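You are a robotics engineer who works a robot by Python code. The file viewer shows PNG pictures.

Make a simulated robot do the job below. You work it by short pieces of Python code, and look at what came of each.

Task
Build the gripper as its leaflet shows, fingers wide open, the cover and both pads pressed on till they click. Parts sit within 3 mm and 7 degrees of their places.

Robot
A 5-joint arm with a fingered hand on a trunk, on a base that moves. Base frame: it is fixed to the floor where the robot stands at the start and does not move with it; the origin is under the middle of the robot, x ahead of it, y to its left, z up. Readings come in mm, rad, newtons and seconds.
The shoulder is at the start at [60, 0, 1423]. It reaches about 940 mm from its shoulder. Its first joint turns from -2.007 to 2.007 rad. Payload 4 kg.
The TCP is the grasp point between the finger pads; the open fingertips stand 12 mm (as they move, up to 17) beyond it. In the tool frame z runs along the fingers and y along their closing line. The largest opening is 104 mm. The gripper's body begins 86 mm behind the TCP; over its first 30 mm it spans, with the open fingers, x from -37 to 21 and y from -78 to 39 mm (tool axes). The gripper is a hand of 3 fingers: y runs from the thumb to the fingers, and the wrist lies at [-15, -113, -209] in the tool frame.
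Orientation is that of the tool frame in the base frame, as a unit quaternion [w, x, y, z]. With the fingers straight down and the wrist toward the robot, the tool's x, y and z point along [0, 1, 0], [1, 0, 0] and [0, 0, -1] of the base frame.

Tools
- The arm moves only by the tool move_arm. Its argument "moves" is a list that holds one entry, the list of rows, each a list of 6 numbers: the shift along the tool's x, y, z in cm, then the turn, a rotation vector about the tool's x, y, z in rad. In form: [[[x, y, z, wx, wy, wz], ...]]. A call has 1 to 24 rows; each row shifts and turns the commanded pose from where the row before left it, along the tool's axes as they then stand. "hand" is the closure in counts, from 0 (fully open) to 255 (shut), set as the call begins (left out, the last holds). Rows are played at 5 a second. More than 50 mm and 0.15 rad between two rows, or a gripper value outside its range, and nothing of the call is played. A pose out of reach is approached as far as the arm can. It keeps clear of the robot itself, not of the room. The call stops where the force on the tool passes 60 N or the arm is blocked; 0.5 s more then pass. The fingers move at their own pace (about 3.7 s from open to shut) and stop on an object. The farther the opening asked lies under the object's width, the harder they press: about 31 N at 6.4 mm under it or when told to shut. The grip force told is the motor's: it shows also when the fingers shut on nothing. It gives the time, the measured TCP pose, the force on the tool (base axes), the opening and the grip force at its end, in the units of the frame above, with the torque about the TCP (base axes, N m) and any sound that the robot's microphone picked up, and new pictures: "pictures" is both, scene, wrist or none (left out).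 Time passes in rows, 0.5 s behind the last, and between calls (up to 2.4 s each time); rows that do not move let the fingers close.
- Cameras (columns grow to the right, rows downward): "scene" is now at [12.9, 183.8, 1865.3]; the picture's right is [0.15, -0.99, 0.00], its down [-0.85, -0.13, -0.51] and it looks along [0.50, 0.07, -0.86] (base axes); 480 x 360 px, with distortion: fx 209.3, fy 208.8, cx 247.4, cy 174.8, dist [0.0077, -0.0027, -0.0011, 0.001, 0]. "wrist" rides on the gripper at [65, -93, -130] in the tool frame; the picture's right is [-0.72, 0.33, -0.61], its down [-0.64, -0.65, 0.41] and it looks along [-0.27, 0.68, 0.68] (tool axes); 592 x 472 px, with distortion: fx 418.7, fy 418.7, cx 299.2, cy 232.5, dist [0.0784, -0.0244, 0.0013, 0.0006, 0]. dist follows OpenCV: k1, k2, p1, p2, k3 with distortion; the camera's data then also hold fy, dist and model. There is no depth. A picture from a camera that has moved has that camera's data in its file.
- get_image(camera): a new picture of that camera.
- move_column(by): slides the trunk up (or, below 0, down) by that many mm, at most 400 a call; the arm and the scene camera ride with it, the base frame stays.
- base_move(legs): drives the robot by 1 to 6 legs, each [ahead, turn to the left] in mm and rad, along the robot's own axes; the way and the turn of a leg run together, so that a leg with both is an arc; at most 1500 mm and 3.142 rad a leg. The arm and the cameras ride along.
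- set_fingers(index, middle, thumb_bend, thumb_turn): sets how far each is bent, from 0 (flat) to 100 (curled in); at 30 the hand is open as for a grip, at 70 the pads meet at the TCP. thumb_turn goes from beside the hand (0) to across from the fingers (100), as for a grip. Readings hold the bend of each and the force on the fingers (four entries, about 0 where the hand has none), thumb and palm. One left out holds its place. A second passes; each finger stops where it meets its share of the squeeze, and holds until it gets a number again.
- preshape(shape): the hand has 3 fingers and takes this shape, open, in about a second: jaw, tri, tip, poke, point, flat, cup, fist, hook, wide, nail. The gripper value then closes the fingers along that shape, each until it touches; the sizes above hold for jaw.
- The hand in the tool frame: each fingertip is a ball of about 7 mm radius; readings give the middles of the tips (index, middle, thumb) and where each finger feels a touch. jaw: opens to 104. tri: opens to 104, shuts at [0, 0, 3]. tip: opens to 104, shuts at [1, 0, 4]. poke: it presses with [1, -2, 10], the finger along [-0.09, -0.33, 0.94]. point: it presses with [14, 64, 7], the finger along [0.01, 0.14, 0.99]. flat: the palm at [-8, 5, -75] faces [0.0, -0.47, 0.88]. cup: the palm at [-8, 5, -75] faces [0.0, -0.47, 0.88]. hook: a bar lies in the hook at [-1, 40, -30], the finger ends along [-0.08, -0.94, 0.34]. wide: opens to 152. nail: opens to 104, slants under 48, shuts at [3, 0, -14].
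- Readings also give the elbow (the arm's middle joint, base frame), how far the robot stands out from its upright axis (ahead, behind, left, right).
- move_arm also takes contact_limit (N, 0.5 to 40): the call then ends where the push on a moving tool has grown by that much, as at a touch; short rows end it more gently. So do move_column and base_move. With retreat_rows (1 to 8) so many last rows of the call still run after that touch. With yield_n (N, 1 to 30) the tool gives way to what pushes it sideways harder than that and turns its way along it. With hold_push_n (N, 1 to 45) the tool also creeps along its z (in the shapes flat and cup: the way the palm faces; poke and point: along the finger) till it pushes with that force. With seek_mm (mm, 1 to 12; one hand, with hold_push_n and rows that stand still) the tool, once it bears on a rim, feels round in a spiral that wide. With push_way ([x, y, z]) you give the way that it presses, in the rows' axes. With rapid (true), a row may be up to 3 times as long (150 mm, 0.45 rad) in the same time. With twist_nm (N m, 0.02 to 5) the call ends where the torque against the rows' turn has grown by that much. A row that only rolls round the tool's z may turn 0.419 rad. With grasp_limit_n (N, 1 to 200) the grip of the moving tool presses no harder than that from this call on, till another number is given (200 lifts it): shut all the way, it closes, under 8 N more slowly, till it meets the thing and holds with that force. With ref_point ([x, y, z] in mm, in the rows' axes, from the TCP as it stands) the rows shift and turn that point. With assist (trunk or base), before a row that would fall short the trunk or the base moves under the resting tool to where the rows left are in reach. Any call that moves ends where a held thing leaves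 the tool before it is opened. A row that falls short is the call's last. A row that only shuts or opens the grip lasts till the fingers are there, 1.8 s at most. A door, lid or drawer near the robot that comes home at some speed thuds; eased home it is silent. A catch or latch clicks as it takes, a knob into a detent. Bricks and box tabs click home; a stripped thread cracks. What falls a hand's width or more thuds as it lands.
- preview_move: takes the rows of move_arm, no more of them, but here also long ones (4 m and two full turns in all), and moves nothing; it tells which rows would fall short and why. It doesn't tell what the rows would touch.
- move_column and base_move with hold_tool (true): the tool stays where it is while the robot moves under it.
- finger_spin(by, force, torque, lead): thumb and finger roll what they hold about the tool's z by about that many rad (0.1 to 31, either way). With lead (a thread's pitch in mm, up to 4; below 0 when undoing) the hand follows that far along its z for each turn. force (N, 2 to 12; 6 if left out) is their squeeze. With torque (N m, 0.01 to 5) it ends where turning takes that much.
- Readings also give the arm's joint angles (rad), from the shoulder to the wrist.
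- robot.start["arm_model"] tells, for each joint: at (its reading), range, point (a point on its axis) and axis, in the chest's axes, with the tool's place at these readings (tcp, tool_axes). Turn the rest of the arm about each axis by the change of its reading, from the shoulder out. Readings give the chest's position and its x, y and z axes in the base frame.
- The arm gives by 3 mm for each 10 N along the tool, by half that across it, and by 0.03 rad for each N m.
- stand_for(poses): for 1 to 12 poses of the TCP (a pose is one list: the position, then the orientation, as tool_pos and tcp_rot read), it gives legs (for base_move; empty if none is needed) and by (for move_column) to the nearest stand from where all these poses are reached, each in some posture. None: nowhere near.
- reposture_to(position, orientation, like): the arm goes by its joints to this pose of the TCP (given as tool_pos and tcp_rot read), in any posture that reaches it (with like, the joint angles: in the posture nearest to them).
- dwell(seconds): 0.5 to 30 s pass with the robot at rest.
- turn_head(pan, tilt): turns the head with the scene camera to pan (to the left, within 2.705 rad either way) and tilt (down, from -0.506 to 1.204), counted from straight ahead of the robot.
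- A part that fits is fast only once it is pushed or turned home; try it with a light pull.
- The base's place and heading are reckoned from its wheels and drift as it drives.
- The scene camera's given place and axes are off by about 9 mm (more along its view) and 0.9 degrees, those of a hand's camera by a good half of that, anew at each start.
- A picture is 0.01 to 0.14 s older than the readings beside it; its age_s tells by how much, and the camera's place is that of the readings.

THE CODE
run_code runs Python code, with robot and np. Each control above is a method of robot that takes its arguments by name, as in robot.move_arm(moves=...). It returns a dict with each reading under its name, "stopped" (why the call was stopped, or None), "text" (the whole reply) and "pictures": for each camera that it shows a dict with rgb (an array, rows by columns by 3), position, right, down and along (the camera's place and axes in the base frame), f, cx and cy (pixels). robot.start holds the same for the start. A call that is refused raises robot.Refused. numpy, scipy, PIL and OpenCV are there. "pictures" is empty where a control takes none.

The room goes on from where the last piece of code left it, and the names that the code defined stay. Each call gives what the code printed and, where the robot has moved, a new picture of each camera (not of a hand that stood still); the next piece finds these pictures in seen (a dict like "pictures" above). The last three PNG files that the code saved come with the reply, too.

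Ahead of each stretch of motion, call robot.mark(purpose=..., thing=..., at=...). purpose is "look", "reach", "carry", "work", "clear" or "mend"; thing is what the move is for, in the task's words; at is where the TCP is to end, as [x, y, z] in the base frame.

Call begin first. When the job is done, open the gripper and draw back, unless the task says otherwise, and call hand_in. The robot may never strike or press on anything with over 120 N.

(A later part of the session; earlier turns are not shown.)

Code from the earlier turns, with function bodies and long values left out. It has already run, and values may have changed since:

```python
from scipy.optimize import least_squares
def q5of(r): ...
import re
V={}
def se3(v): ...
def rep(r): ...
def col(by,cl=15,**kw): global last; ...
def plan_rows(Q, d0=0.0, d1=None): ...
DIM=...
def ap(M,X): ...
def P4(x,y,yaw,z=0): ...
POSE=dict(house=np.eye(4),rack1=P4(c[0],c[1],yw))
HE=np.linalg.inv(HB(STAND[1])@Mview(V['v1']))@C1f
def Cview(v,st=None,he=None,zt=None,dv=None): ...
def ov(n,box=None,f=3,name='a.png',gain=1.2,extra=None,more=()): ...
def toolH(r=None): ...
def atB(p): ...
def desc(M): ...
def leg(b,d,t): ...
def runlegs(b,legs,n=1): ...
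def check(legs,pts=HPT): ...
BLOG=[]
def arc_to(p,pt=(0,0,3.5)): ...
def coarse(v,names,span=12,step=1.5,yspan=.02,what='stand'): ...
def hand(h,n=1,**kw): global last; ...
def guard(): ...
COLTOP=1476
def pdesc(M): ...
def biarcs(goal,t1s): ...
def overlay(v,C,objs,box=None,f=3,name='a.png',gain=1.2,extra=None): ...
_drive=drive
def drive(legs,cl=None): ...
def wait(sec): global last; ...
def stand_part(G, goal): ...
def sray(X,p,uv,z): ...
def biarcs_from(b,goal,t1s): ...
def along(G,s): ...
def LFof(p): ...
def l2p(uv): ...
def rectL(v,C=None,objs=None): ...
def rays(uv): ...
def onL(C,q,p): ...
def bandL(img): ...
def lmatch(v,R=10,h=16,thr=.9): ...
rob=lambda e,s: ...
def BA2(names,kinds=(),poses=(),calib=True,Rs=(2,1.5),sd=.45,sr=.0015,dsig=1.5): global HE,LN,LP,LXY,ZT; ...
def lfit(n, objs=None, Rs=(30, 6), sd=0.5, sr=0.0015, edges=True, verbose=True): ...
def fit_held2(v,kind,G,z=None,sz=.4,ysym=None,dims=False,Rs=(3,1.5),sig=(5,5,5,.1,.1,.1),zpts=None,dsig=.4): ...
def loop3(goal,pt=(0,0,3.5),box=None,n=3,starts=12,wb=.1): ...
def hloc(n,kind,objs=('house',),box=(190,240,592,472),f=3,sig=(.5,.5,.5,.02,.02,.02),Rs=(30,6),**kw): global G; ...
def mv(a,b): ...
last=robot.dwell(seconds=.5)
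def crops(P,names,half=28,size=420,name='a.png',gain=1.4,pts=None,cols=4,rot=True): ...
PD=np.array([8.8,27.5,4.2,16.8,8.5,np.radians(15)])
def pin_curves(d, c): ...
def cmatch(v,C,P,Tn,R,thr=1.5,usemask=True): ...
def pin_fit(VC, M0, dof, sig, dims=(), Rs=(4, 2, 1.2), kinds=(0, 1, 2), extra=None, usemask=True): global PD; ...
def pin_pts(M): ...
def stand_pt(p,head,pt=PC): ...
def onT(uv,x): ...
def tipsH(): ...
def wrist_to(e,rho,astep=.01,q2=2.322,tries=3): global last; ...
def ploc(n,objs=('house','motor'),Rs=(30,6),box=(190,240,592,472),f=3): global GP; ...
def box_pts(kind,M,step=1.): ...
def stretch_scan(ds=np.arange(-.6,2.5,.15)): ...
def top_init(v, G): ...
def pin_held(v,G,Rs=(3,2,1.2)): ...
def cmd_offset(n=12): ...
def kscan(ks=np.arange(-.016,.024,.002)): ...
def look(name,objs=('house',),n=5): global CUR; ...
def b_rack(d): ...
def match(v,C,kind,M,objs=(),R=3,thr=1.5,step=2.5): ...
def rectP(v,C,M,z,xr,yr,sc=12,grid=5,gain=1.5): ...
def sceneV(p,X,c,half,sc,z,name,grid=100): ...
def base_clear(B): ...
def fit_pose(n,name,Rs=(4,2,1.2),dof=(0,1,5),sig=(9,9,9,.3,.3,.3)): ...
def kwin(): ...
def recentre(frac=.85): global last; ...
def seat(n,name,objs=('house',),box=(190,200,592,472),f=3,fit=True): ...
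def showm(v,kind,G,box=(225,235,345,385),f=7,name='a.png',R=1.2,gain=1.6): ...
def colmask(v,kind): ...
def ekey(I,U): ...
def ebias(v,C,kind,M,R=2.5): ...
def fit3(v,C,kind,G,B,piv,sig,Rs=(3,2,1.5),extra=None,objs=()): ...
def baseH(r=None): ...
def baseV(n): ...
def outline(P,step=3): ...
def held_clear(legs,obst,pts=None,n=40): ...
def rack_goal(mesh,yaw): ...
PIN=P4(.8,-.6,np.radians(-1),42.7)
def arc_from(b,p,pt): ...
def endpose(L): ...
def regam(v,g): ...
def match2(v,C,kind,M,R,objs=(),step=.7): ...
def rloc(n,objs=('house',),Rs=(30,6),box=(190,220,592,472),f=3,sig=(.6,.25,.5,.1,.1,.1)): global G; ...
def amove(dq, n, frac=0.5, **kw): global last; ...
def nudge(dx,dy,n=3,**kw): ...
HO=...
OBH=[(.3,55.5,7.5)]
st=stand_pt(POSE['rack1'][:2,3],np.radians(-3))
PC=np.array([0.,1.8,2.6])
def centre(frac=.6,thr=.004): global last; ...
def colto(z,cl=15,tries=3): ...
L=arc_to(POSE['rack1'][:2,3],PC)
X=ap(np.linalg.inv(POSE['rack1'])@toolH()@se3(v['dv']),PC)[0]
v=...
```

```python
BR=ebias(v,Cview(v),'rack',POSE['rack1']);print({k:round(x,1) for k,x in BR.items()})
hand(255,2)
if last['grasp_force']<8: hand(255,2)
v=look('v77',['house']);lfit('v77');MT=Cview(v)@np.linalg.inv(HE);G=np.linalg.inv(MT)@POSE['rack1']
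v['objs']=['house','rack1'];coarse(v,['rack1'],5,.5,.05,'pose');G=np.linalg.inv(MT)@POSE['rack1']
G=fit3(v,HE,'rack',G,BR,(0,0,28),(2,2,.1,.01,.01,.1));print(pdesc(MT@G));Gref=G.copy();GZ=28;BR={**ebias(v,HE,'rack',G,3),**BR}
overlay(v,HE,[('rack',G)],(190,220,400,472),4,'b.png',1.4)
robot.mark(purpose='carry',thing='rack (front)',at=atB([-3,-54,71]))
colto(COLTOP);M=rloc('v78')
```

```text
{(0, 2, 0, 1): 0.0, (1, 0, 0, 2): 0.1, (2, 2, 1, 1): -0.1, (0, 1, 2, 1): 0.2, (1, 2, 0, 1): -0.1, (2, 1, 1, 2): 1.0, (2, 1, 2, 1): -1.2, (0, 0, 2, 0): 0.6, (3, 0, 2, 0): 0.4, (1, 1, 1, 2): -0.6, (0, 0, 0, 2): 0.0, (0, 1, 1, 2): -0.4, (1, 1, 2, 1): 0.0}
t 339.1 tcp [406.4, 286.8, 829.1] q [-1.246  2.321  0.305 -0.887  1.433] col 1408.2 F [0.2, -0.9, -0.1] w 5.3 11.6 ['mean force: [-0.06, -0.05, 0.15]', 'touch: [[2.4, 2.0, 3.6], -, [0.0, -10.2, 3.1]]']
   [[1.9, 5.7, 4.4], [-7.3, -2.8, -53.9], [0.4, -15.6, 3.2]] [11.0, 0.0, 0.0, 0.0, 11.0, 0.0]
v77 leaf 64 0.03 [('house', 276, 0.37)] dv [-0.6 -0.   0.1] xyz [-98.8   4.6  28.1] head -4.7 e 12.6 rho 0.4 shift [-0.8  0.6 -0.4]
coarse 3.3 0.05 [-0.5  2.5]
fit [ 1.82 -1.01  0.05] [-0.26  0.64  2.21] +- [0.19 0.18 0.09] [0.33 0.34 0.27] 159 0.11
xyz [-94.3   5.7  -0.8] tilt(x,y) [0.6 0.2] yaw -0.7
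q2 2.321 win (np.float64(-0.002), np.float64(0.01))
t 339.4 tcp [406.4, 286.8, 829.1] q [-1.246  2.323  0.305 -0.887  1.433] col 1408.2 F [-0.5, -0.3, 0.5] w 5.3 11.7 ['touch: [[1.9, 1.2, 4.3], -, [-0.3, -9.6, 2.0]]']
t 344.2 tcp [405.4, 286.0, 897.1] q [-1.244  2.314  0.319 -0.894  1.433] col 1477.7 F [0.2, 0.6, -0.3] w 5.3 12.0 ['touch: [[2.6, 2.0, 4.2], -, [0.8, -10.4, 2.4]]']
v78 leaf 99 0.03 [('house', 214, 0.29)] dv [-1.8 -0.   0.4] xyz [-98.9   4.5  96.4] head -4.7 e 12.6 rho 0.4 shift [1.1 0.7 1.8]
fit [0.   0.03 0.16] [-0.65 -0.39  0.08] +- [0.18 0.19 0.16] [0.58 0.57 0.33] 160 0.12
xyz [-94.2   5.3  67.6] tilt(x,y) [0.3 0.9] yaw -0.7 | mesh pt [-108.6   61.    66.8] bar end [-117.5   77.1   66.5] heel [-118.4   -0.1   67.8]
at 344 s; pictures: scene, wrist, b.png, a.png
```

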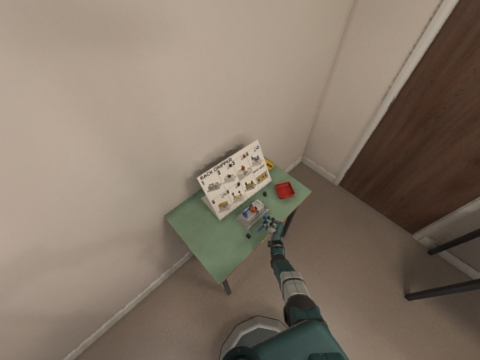

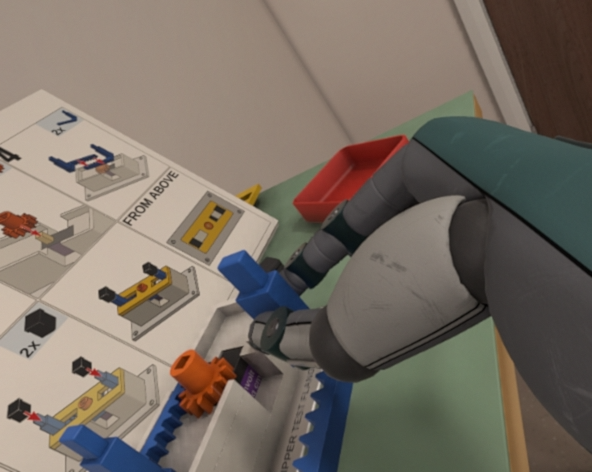

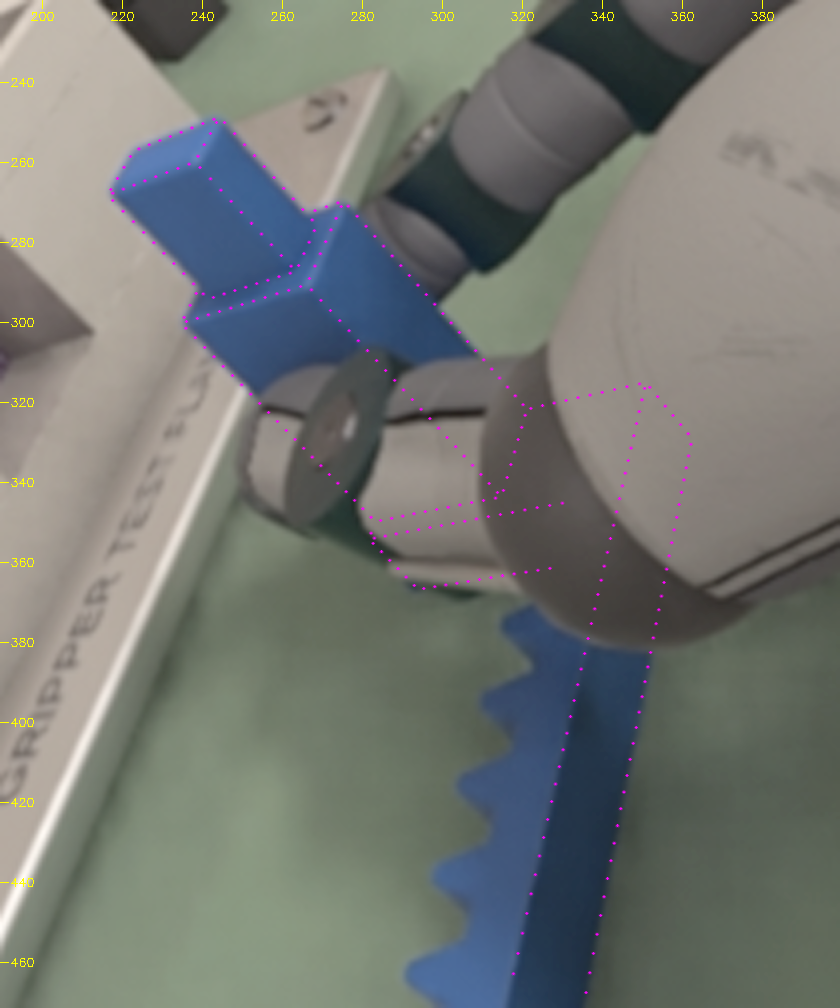

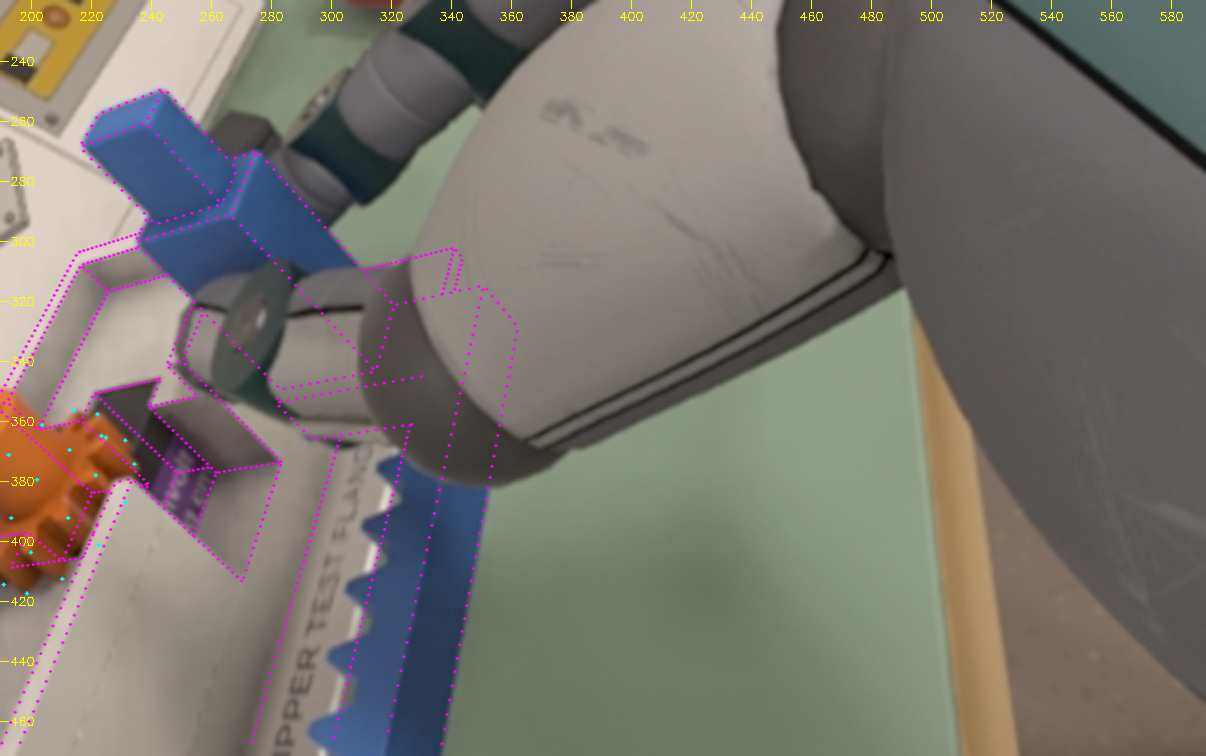

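```python
PIN=pin_fit([(V[n],Cview(V[n])) for n in ('v74','v76','v78')],PIN,(0,1,2),(2,2,.1),usemask=False,Rs=(2,1.2),kinds=(0,2));print(pdesc(PIN));PD[3]=17.3
PIN=P4(*PIN[:2,3],np.radians(-1.5),42.5)
crops([-4,0,48],['v71','v78'],size=800,cols=2,pts=pin_pts(PIN)[-24:],half=22,name='b.png',gain=1.8)
fin=rack_goal((-15,.3),.7);pre=leg(fin,-40,-.09);print(baseH(),fin,pre,base_clear(np.array([fin,pre])))
OB=[(0,0,9),(.3,55.5,11)]
L=loop3(pre,G[:3,3],box=(-600,-25,-600,500),starts=16);print(held_clear(L,OB),held_clear(L,OBH,HO))
```

```text
pin fit [-0.493 -0.045  0.014] +- [0.197 0.115 0.084] 168 0.21
xyz [ 0.3 -0.6 42.7] tilt(x,y) [0. 0.] yaw -1.0
[-589.768  479.24    -1.984] [-506.035  406.993   -1.96 ] [-489.211  443.267   -2.05 ] [57.059 48.177]
loop [[519.017, 0.468], [-524.496, -0.886], [-0.319, 0.351]] via [[-94.0, 5.0], [-25.0, -226.0], [-229.0, -191.0], [-26.0, -63.0]] clear [ 48. 138.]
[25.2, 48.0] [64.9]
at 344 s; pictures: b.png
```

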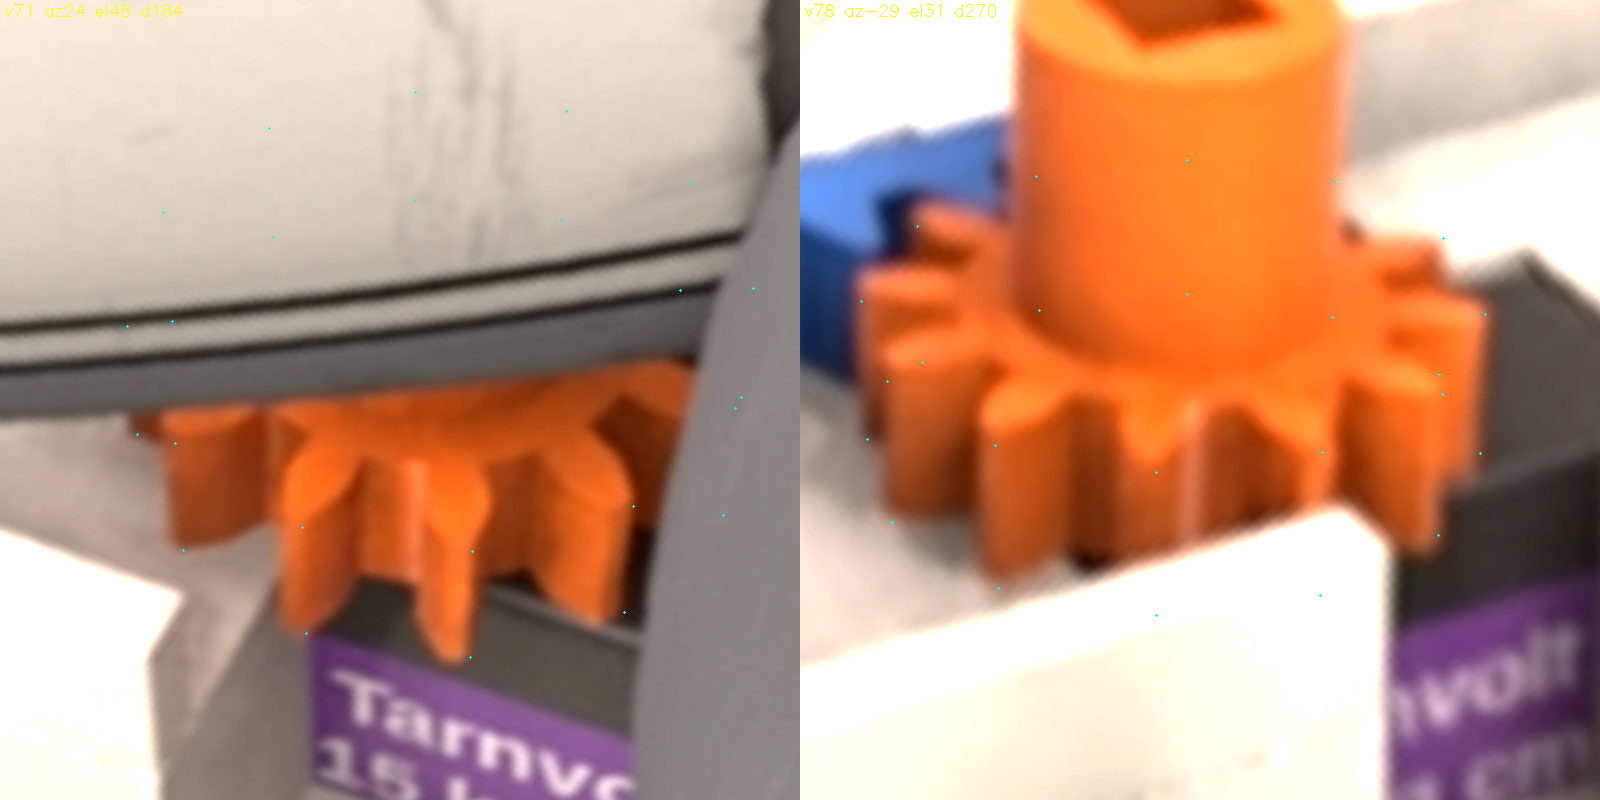

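```python
PIN=P4(.3,-.4,np.radians(-2.3),42.5);PD[4]=9.5
pre=leg(fin,-45,-.115)
L=loop3(pre,G[:3,3],box=(-600,-25,-600,500),starts=16);print(held_clear(L,OB),held_clear(L,OBH,HO))
if L[0][0]>0 and check(L)[0]>30:
    drive(L);M=rloc('v79',('house',),Rs=(70,6),box=None,f=2)
    L=[arc_from(baseH(),(-15,.3),ap(G,[-15,55.6,0])[0])];print(L,held_clear(L,OB),pdesc(endpose(L)))
```

```text
loop [[516.606, 0.467], [-526.68, -0.889], [-1.05, 0.331]] via [[-94.0, 5.0], [-25.0, -224.0], [-229.0, -189.0], [-36.0, -70.0]] clear [ 47. 137.]
[33.1, 58.6] [75.6]
q2 2.314 win (np.float64(0.0), np.float64(0.008))
t 344.5 tcp [405.1, 286.1, 896.9] q [-1.244  2.314  0.319 -0.894  1.433] col 1477.7 F [-0.3, 0.5, -0.6] w 5.3 12.0 ['touch: [[2.1, 1.9, 3.9], -, [0.9, -10.1, 3.2]]']
t 347.6 tcp [480.2, 188.3, 895.6] q [-1.243  2.323  0.309 -0.89   1.431] col 1476.3 F [-1.0, -1.1, 0.1] w 5.3 11.5 ['touch: [[1.0, 2.1, 3.4], -, [1.2, -10.2, 2.9]]', "stopped in leg 1: the robot was blocked (arm near the robot's body); the commanded pose is now the measured one"]
  base want [-486.646  447.688   -2.075] odom [-668.304  217.692   -1.733] xyz [ -76.7 -118.6   94. ] head 9.6 e 12.6 rho 0.3
v79 leaf 71 0.05 [('house', 62, 0.26)] dv [ 0.7  0.  -0.2] xyz [ -76.3 -118.6   94.7] head 9.7 e 12.6 rho 0.4 shift [0.4 0.  1.8]
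fit [-0.02 -0.07 -0.06] [ 3.54 -0.17 -0.89] +- [0.18 0.19 0.18] [0.68 0.65 0.43] 142 0.11
xyz [ -72.2 -115.    65.9] tilt(x,y) [ 0.7 -2.5] yaw 12.9 | mesh pt [-99.2 -64.2  68.4] bar end [-111.6  -50.7   69.2] heel [ -94.4 -126.    65.7]
[array([235.601,   0.484])] [0.2, 38.2] xyz [ 32.5 -32.1  65.2] tilt(x,y) [ 1.8 -2. ] yaw 40.6
at 348 s; pictures: scene, wrist, a.png
```

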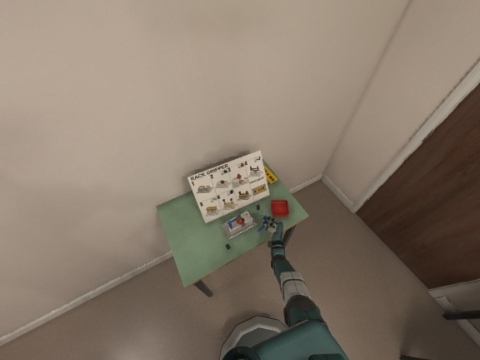

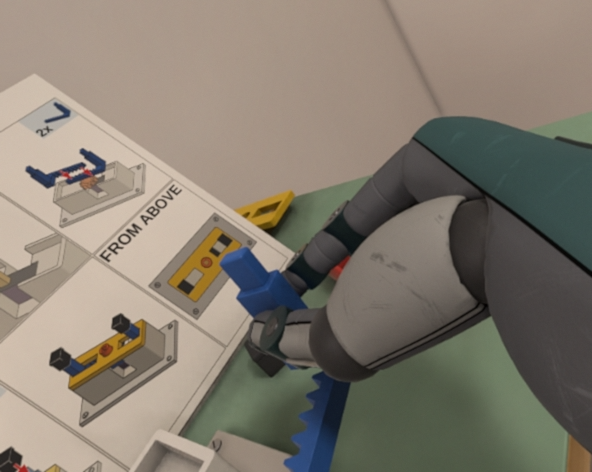

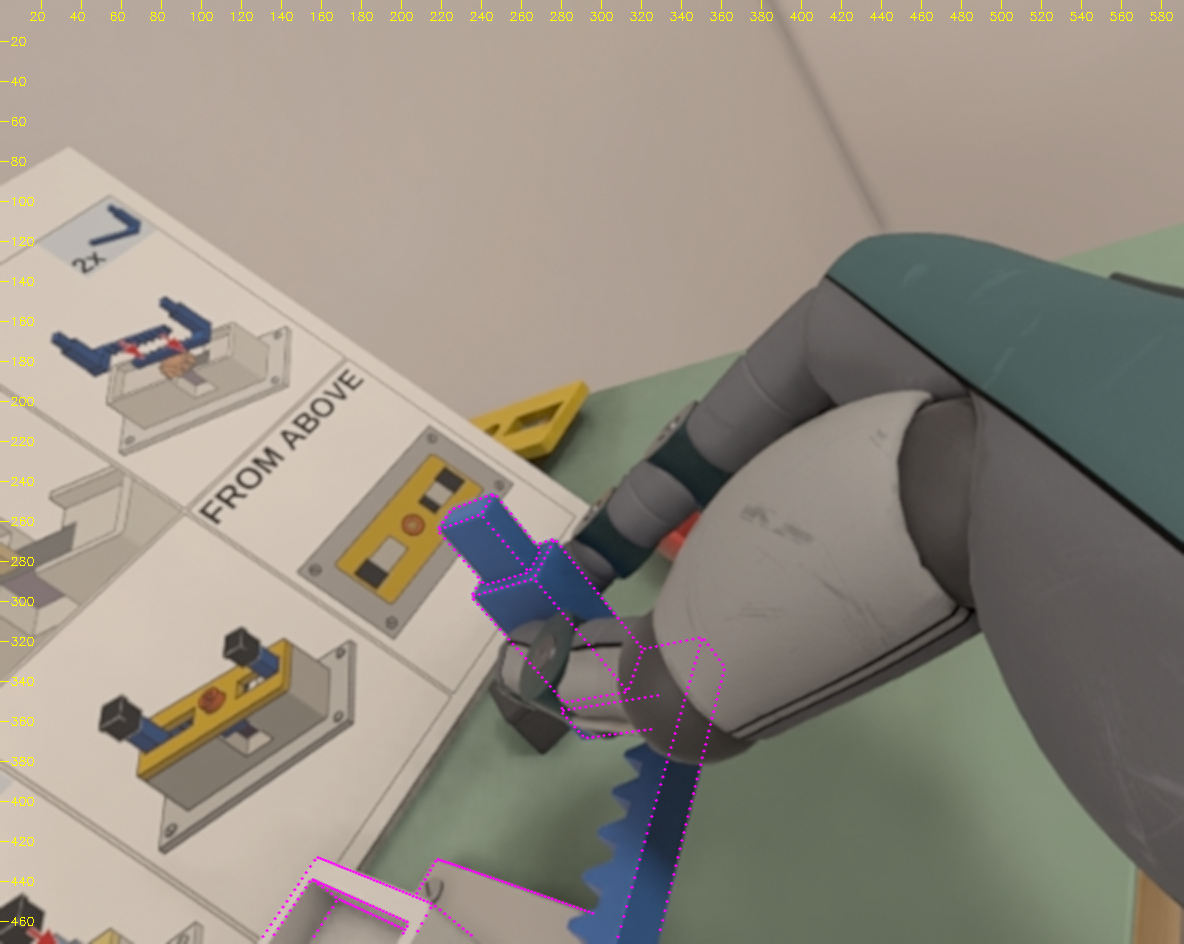

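```python
def resume(L,b0,goal=None):
    # the legs that remain of L (begun at b0), touched up so that they end on goal
    b=baseH();L=np.array(L,float);goal=runlegs(b0,L)[-1] if goal is None else goal;m=re.search(r'stopped in leg (\d+)',last['text']);i=int(m.group(1))-1 if m else 0
    bi=runlegs(b0,L[:i])[-1];fs=np.linspace(0,1,101);f=fs[np.argmin([np.linalg.norm((leg(bi,*(L[i]*f))-b)*[1,1,500]) for f in fs])]
    R=np.r_[[L[i]*(1-f)],L[i+1:]]
    o=least_squares(lambda x:np.r_[(runlegs(b,R+x.reshape(-1,2)*[1,.002])[-1]-goal)*[1,1,600],x*.05],np.zeros(R.size));return R+o.x.reshape(-1,2)*[1,.002]
def go(L,goal=None,tries=4):
    for i in range(tries):
        centre();b0=baseH();_drive(L)
        if not guard(): return
        goal=runlegs(b0,L)[-1] if goal is None else goal;txt=last['text']
        try: look('vx',[]);lfit('vx',Rs=(60,6))
        except Exception as e: print(e)
        L=resume(L,b0,goal);print('resume',L.round(3).tolist(),np.round(check(L)))
fin=rack_goal((-15,.3),.7);pre=leg(fin,-45,-.115)
L=resume(BLOG[-1][1],BLOG[-1][0],pre);print(L,check(L),held_clear(L,OB),held_clear(L,OBH,HO))
go(L,pre);M=rloc('v80',('house',),Rs=(70,6),box=None,f=2)
L=[arc_from(baseH(),(-15,.3),ap(G,[-15,55.6,0])[0])];print(L,held_clear(L,OB),pdesc(endpose(L)))
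```

```text
[[ 248.533    0.22 ]
 [-522.128   -0.886]
 [   2.392    0.338]] (np.float64(51.38104973662979), np.float64(135.90985824170372)) [32.4, 58.6] [77.8]
q2 2.323 win (np.float64(-0.016), np.float64(0.016))
t 353.4 tcp [494.8, 257.0, 897.0] q [-1.243  2.316  0.318 -0.894  1.433] col 1475.5 F [-0.8, 0.6, -0.1] w 5.2 12.0 ['touch: [[0.8, 1.7, 3.9], -, [0.1, -9.5, 3.0]]']
  base want [-493.57   435.627   -2.059] odom [-496.426  437.473   -2.038] xyz [-32.8 -62.9  95.2] head -7.8 e 12.5 rho 0.4
v80 leaf 65 0.05 [('house', 75, 0.2)] dv [ 0.1  0.  -0. ] xyz [-38.5 -68.1  95.3] head -8.8 e 12.6 rho 0.3 shift [ -5.7  -5.2 -17. ]
fit [-0.16 -0.1  -0.39] [-2.38  0.64  0.9 ] +- [0.19 0.19 0.17] [0.62 0.62 0.35] 147 0.11
xyz [-34.  -67.2  66.1] tilt(x,y) [ 0.7 -0.4] yaw -4.7 | mesh pt [-44.4 -10.5  66.6] bar end [-52.1   6.2  66.8] heel [-58.5 -70.9  66.4]
[array([49.136,  0.117])] [4.0, 32.2] xyz [  1.9 -54.8  66. ] tilt(x,y) [ 0.6 -0.2] yaw 2.0
at 353 s; pictures: scene, wrist, a.png
```

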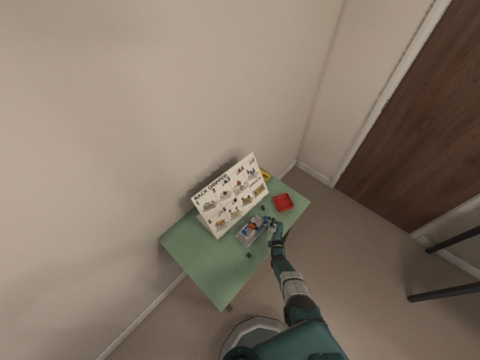

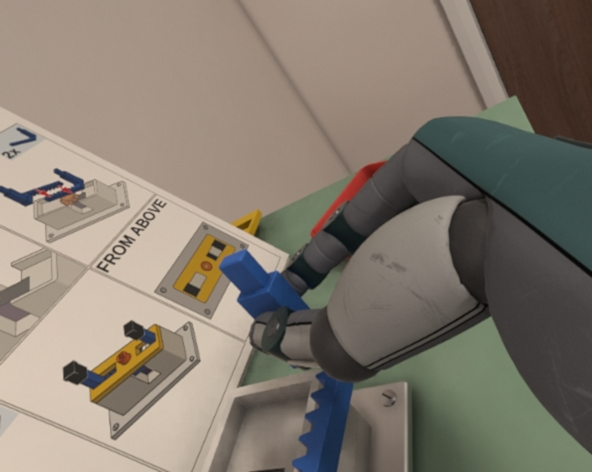

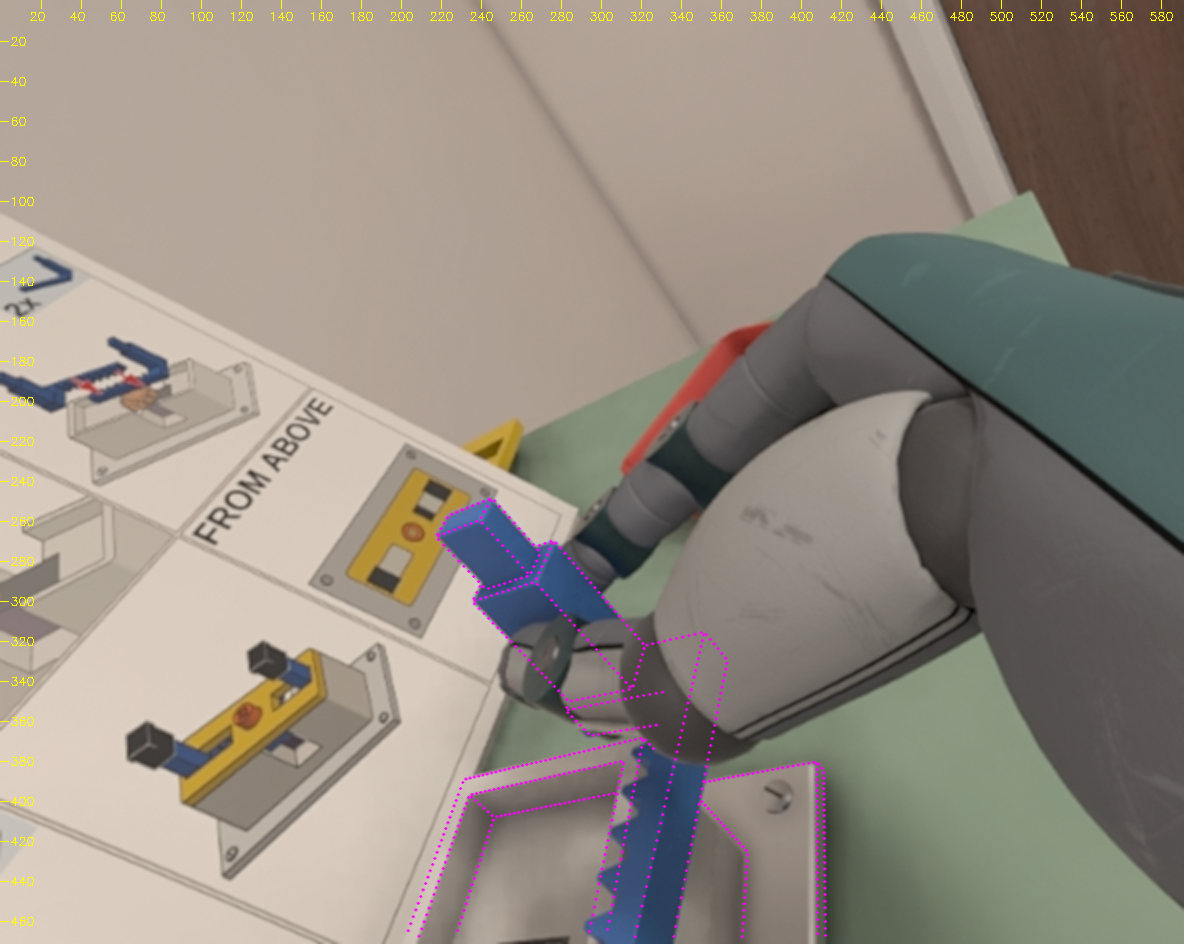

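```python
Mpt=ap(G,[-15,55.6,0])[0];C_=[]
for wp in ((-25,-40),(-22,-30),(-25,25),(-25,35),(-22,45)):
    l1=arc_from(baseH(),wp,Mpt);l2=arc_from(leg(baseH(),*l1),(-15,.3),Mpt);L=np.array([l1,l2]);print(wp,L.round(3).tolist(),np.round(check(L)),held_clear(L,OB),held_clear(L,OBH,HO),pdesc(endpose(L)))
```

```text
(-25, -40) [[113.469, 0.155], [-54.06, -0.021]] [ 52. 124.] [4.0, 32.4] [49.3] xyz [  2.8 -54.5  66. ] tilt(x,y) [ 0.6 -0.2] yaw 2.9
(-22, -30) [[99.254, 0.149], [-42.538, -0.019]] [ 52. 124.] [4.0, 32.4] [49.2] xyz [  2.6 -54.5  66. ] tilt(x,y) [ 0.6 -0.2] yaw 2.7
(-25, 25) [[-38.384, 0.003], [80.237, 0.102]] [ 43. 125.] [4.0, 17.2] [34.5] xyz [  1.3 -54.9  66. ] tilt(x,y) [ 0.6 -0.2] yaw 1.3
(-25, 35) [[-64.208, -0.025], [103.669, 0.126]] [ 39. 126.] [4.0, 12.1] [25.3] xyz [  1. -55.  66.] tilt(x,y) [ 0.6 -0.2] yaw 1.1
(-22, 45) [[-82.422, -0.038], [119.885, 0.136]] [ 37. 126.] [-2.5, 7.5] [15.1] xyz [  0.9 -55.1  66. ] tilt(x,y) [ 0.6 -0.2] yaw 0.9
at 353 s; pictures: none, as the robot has not moved
```

```python
drive([arc_from(baseH(),(-33,31),Mpt)],3);M=rloc('v81',('house',),Rs=(40,6))
L=[arc_from(baseH(),(-15,.3),ap(G,[-15,55.6,0])[0])];print(L,held_clear(L,OB),pdesc(endpose(L)))
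if not last['stopped'] and min(held_clear(L,OB))>3:
    drive([L[0]+[2,.002]],3);M=rloc('v82',('house',),Rs=(40,6),box=(150,220,450,472),f=4);mv('v81','v82')
```

```text
q2 2.316 win (np.float64(0.006), np.float64(0.044))
t 353.7 tcp [494.8, 257.1, 896.8] q [-1.243  2.316  0.319 -0.894  1.433] col 1475.5 F [0.8, 0.6, -0.6] w 5.2 12.0 ['touch: [[1.7, 1.4, 3.6], -, [0.2, -10.2, 3.6]]']
t 355.7 tcp [483.0, 299.2, 896.5] q [-1.243  2.316  0.319 -0.894  1.433] col 1475.1 F [-0.2, 0.0, -0.2] w 5.2 12.2 ['touch: [[1.1, 1.9, 4.0], -, [0.8, -10.5, 3.6]]']
  base want [-456.52   505.596   -2.109] odom [-457.673  504.004   -2.104] xyz [-28.8 -26.1  94.4] head -11.6 e 12.5 rho 0.4
v81 leaf 82 0.04 [('house', 90, 0.33)] dv [ 1.   0.  -0.2] xyz [-28.2 -25.2  95.4] head -11.7 e 12.6 rho 0.3 shift [ 0.6  0.8 -2. ]
fit [-0.04 -0.07  0.  ] [-0.04  0.29 -0.07] +- [0.19 0.2  0.17] [0.64 0.62 0.39] 146 0.12
xyz [-23.9 -24.6  66.2] tilt(x,y) [ 1.  -0.4] yaw -7.8 | mesh pt [-31.2  32.5  66.7] bar end [-38.1  49.6  66.9] heel [-48.5 -27.   66.6]
[array([113.663,   0.152])] [4.0, 18.5] xyz [  0.9 -55.1  65.2] tilt(x,y) [ 1.  -0.2] yaw 0.9
q2 2.316 win (np.float64(0.006), np.float64(0.042))
t 356.3 tcp [483.2, 299.2, 896.4] q [-1.243  2.316  0.319 -0.892  1.433] col 1477.0 F [1.1, -0.2, 0.3] w 5.2 11.7 ['touch: [[1.4, 2.0, 3.1], -, [-0.4, -10.1, 2.7]]']
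t 359.1 tcp [520.1, 280.0, 895.4] q [-1.243  2.325  0.302 -0.885  1.433] col 1475.9 F [-0.2, -0.9, 0.5] w 5.2 11.9 ['touch: [[1.3, 2.6, 3.4], -, [0.4, -10.3, 3.1]]']
  base want [-507.706  401.907   -1.952] odom [-505.068  405.214   -1.962] xyz [ -5.2 -58.3  94.5] head -3.5 e 12.6 rho 0.3
v82 leaf 78 0.04 [('house', 86, 0.34)] dv [ 0.5  0.  -0.1] xyz [ -5.  -58.5  95.1] head -3.1 e 12.6 rho 0.3 shift [ 0.2 -0.2  6.4]
fit [ 0.14 -0.02  0.1 ] [-0.58 -0.92  0.32] +- [0.19 0.19 0.17] [0.69 0.68 0.38] 150 0.13
xyz [ -0.3 -57.4  65.9] tilt(x,y) [0.1 0.3] yaw 1.2 | mesh pt [-16.4  -2.2  65.7] bar end [-25.8  13.7  65.6] heel [-24.2 -63.6  66. ]
real [115.8   8.4 150.8] odom [112.8   5.6 144.4] cmd [[115.7, 153.6]]
at 359 s; pictures: scene, wrist, a.png
```

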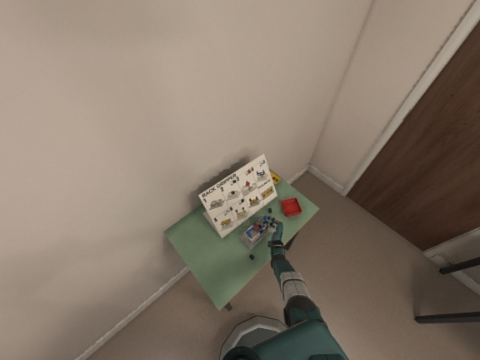

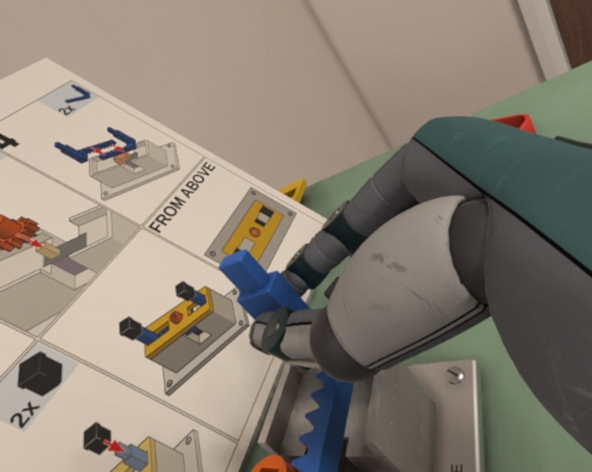

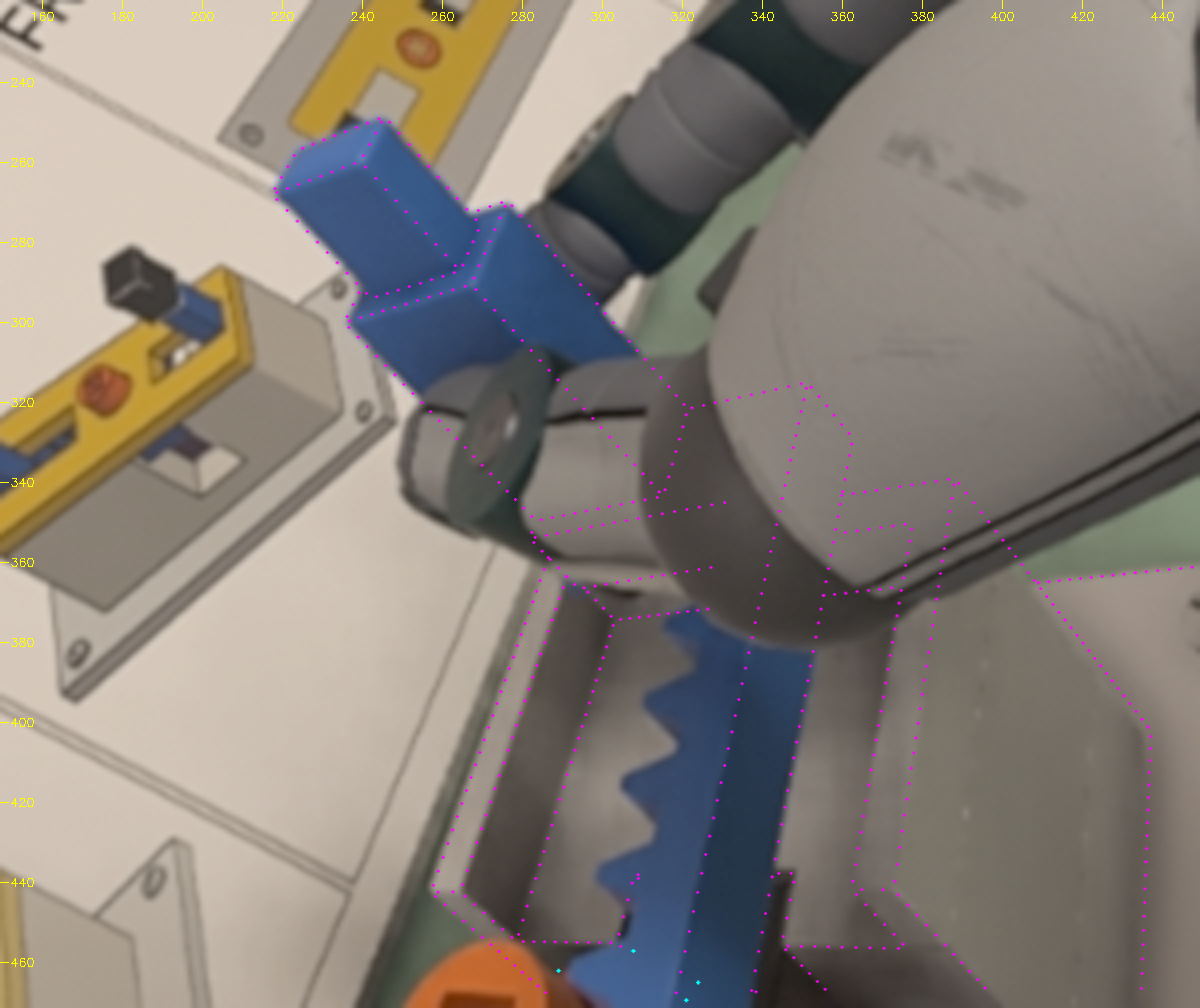

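```python
import inspect
print(toolH()); print(baseH())
print(last.keys())
```

```text
[[  0.218  -0.054   0.975  -4.97 ]
 [ -0.007  -0.999  -0.054 -58.46 ]
 [  0.976   0.005  -0.218  94.497]
 [  0.      0.      0.      1.   ]]
[-507.845  401.792   -1.955]
dict_keys(['stopped', 'text', 't', 'tool_pos', 'tcp_rot', 'ft_force', 'wrist_torque', 'grip_width', 'grasp_force', 'shape', 'bend', 'finger forces', 'fingertips', 'touch', 'joint angles', 'elbow', 'trunk travel left (down, up)', 'robot x, y, heading', 'stands out', 'chest position', 'chest axes', 'head pan, tilt', 'stops so far', 'pictures'])
at 359 s; pictures: none, as the robot has not moved
```

```python
robot.mark(purpose='carry',thing='front rack',at=atB([-3.5,-56,71]))
nudge(1.4,2.4)
print(desc(toolH()))
M=rloc('v83')
```

```text
nudge [-0.004  0.001] dz -0.3
q2 2.325 win (np.float64(-0.004), np.float64(0.018))
t 359.9 tcp [519.8, 282.6, 896.4] q [-1.246  2.328  0.298 -0.883  1.435] col 1475.9 F [-0.1, 0.6, -0.3] w 5.2 11.8 ['touch: [[1.7, 2.2, 4.6], -, [0.0, -10.4, 2.5]]']
xyz [ -3.7 -56.   93.9] head -2.9 e 12.6 rho 0.2
v83 leaf 81 0.04 [('house', 90, 0.28)] dv [ 0.9  0.  -0.2] xyz [ -3.5 -56.1  94.8] head -2.9 e 12.6 rho 0.3 shift [ 0.2 -0.1  0.3]
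fit [ 0.01  0.01 -0.04] [0.22 0.16 0.16] +- [0.19 0.2  0.17] [0.74 0.73 0.4 ] 153 0.14
xyz [  1.1 -54.9  65.6] tilt(x,y) [0.2 0. ] yaw 1.6 | mesh pt [-15.4   0.3  65.7] bar end [-24.9  16.   65.7] heel [-22.8 -61.3  65.7]
at 360 s; pictures: scene, wrist, a.png
```

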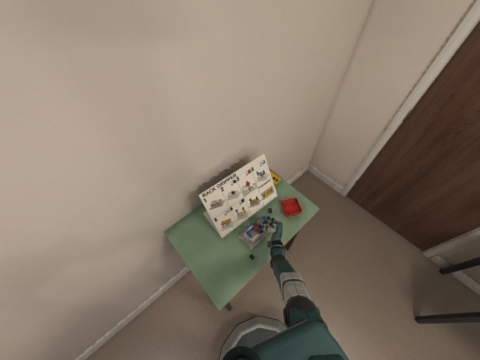

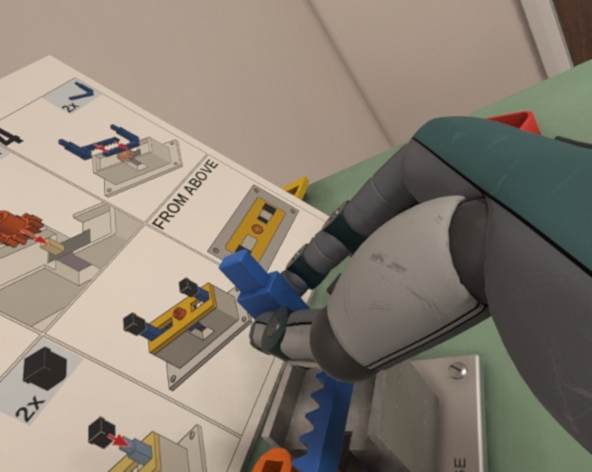

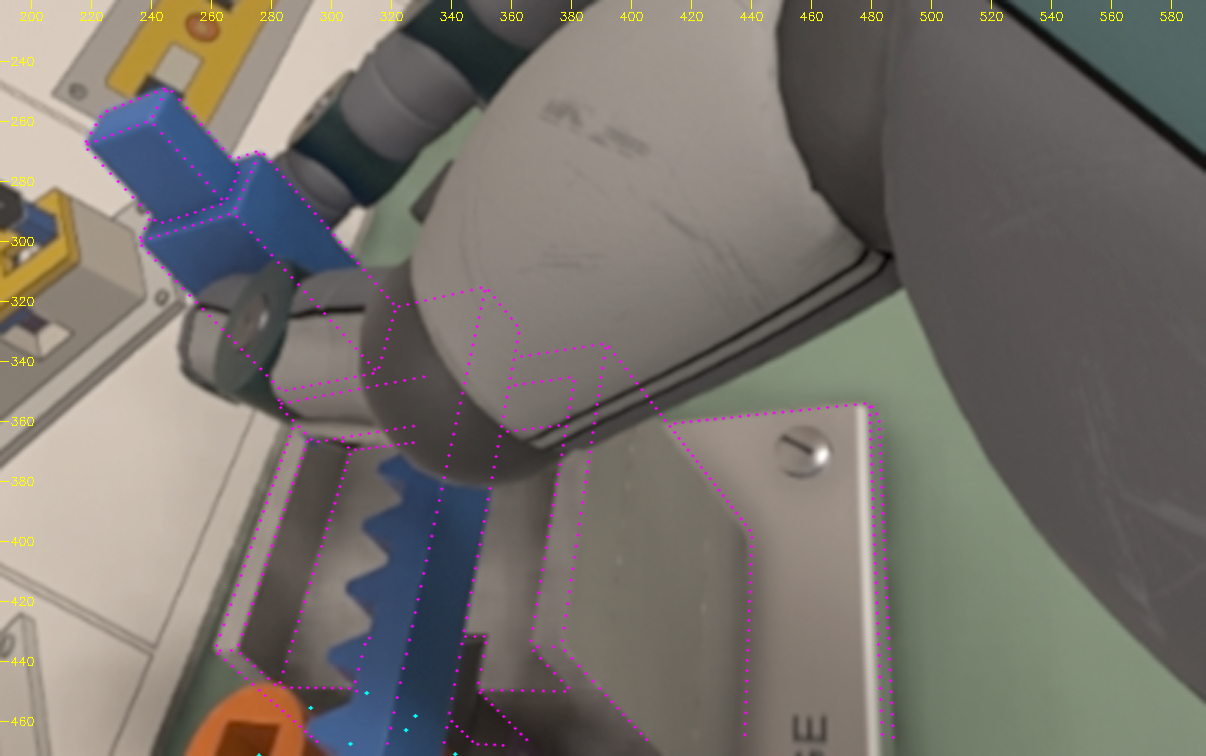

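```python
centre();col(-22,1.5)
print(desc(toolH()))
M=rloc('v84')
```

```text
q2 2.328 win (np.float64(-0.002), np.float64(0.022))
t 360.2 tcp [519.8, 282.8, 896.5] q [-1.246  2.327  0.298 -0.883  1.435] col 1475.9 F [0.1, -0.4, -1.1] w 5.2 12.4 ['touch: [[0.4, 2.5, 4.1], -, [0.4, -10.0, 2.7]]']
t 362.1 tcp [521.4, 282.3, 875.0] q [-1.246  2.328  0.295 -0.881  1.435] col 1453.5 F [-0.2, 0.0, 0.6] w 5.2 12.1 ['touch: [[0.9, 2.6, 4.0], -, [0.2, -9.9, 3.3]]']
xyz [ -2.2 -57.5  72.4] head -2.9 e 12.5 rho 0.2
v84 leaf 76 0.04 [('house', 73, 0.29)] dv [ 0.2  0.  -0. ] xyz [ -3.3 -56.   72.6] head -2.9 e 12.6 rho 0.3 shift [-1.   1.5  0.2]
fit [-0.09  0.05 -0.05] [ 0.05  0.23 -0.12] +- [0.2  0.2  0.17] [0.73 0.74 0.35] 146 0.13
xyz [  1.2 -54.7  43.4] tilt(x,y) [ 0.5 -0. ] yaw 1.5 | mesh pt [-15.2   0.5  43.5] bar end [-24.7  16.2  43.6] heel [-22.8 -61.   43.6]
at 362 s; pictures: scene, wrist, a.png
```

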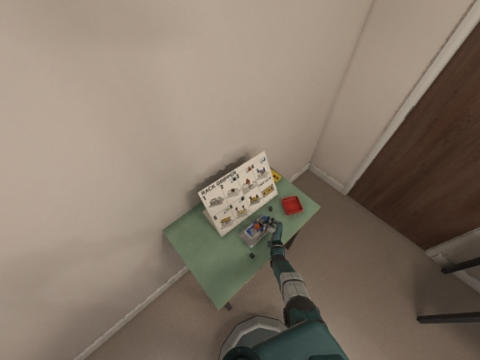

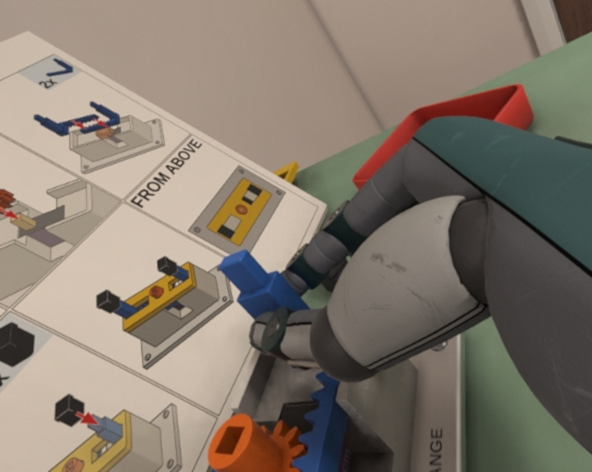

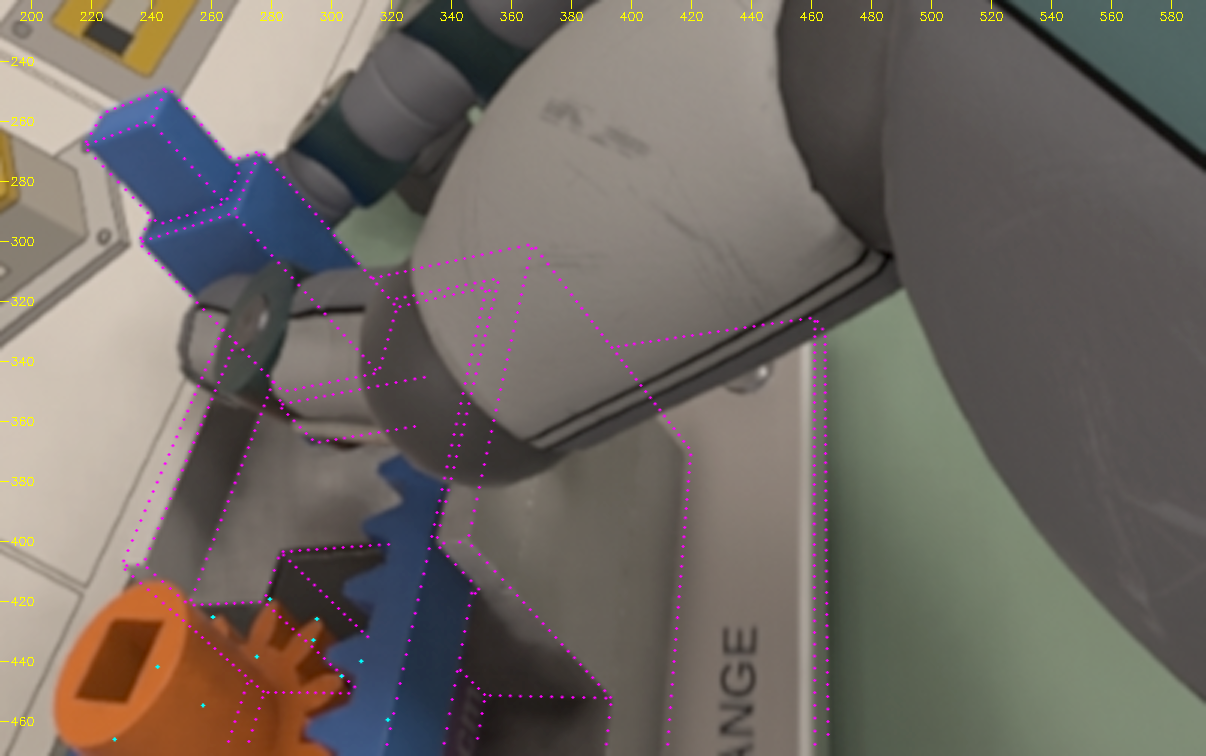

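```python
col(-2.0,1.2)
print(desc(toolH()))
robot.mark(purpose='clear',thing='front rack',at=atB([-3.3,-56,71]))
hand(100,1)
v=look('v85',['house']);lfit('v85',Rs=(30,6))
print(POSE.keys())
```

```text
t 363.3 tcp [519.9, 281.6, 872.5] q [-1.246  2.325  0.3   -0.885  1.435] col 1452.0 F [-0.9, -0.6, 1.1] w 5.2 11.7 ['touch: [[1.0, 2.0, 4.1], -, [-0.4, -10.8, 2.9]]', 'stopped: the force on the tool changed by as much as was asked; the commanded pose is now the measured one']
xyz [ -3.8 -55.6  71.7] head -2.9 e 12.4 rho 0.3
t 364.7 tcp [520.0, 281.6, 872.3] q [-1.246  2.327  0.3   -0.883  1.435] col 1452.0 F [-1.1, 1.0, -1.2] w 66.2 0.1 ['mean force: [0.03, 0.0, 0.51]']
   [[-0.9, 37.7, 4.1], [-9.3, -3.4, -47.4], [0.0, -40.2, 3.4]] [0.1, 0.1, 0.0, 0.0, 0.0, 0.1]
v85 leaf 76 0.04 [('house', 52, 0.22)] dv [ 1.3  0.  -0.3] xyz [ -3.2 -56.   71.2] head -2.9 e 12.6 rho 0.3 shift [ 1.4 -1.2  0.2]
dict_keys(['house', 'rack1', 'pad1', 'motor', 'cover', 'rack2', 'motor2', 'rack3'])
at 365 s; pictures: scene, wrist
```

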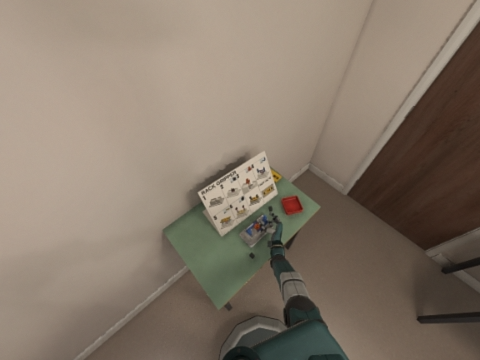

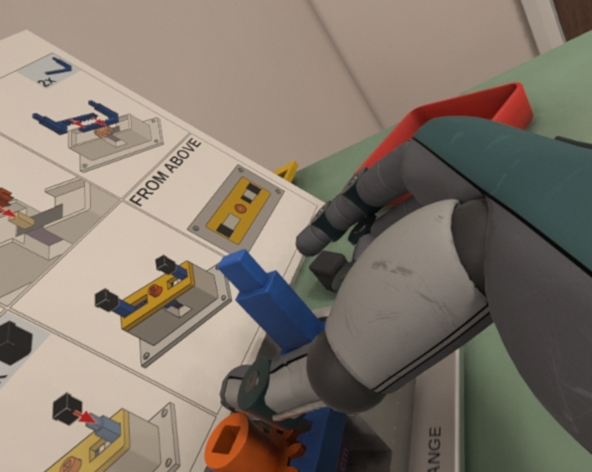

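```python
POSE['rack1']=P4(1,-54.8,np.radians(1.2),42.45) if P4.__code__.co_argcount>3 else None
print(pdesc(POSE['rack1']))
v=V['v85'];v['objs']=['house','rack1']
fit_pose('v85','rack1',(4,2,1.2),dof=(0,1,2,5),sig=(2,2,.5,.1,.1,.03))
ov('v85',(190,200,592,472),3)
for k in POSE: print(k,pdesc(POSE[k]))
print(DIM)
```

```text
xyz [  1.  -54.8  42.4] tilt(x,y) [0. 0.] yaw 1.2
rack1 xyz [  1.  -54.   42.3] tilt(x,y) [0. 0.] yaw 0.0 200 0.31
house xyz [0. 0. 0.] tilt(x,y) [0. 0.] yaw 0.0
rack1 xyz [  1.  -54.   42.3] tilt(x,y) [0. 0.] yaw 0.0
pad1 xyz [-82.7 111.9  -0.9] tilt(x,y) [0. 0.] yaw 5.0
motor xyz [  0.  -10.    6.2] tilt(x,y) [0. 0.] yaw 0.0
cover xyz [ 210.4 -318.2   13. ] tilt(x,y) [0. 0.] yaw 94.5
rack2 xyz [ 1.  56.2 42.4] tilt(x,y) [0. 0.] yaw -179.6
motor2 xyz [ -85.6 -339.7    0. ] tilt(x,y) [0. 0.] yaw 80.8
rack3 xyz [ -91.8 -114.9   -0.9] tilt(x,y) [ 0. -0.] yaw -7.7
{'house': array([ 47.795,  89.705,   3.886,  28.807,  67.538,  52.84 ,   4.379,   5.197,  42.419,   2.839, -23.031,  18.616,  10.368,  10.261, -30.069]), 'rack': array([ 8.73 ,  5.731, 43.113,  6.154,  3.178, 58.878, 24.132,  7.993, 71.61 ,  9.351]), 'pad': array([10.638,  8.466, 17.419, 12.326,  8.476, 22.194]), 'motor': array([ 9.431, 19.323, 36.173,  3.481,  9.521, 51.847]), 'cover': array([30.401, 67.741,  7.976,  8.8  , 19.868, 63.735, -1.585])}
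at 365 s; pictures: a.png
```

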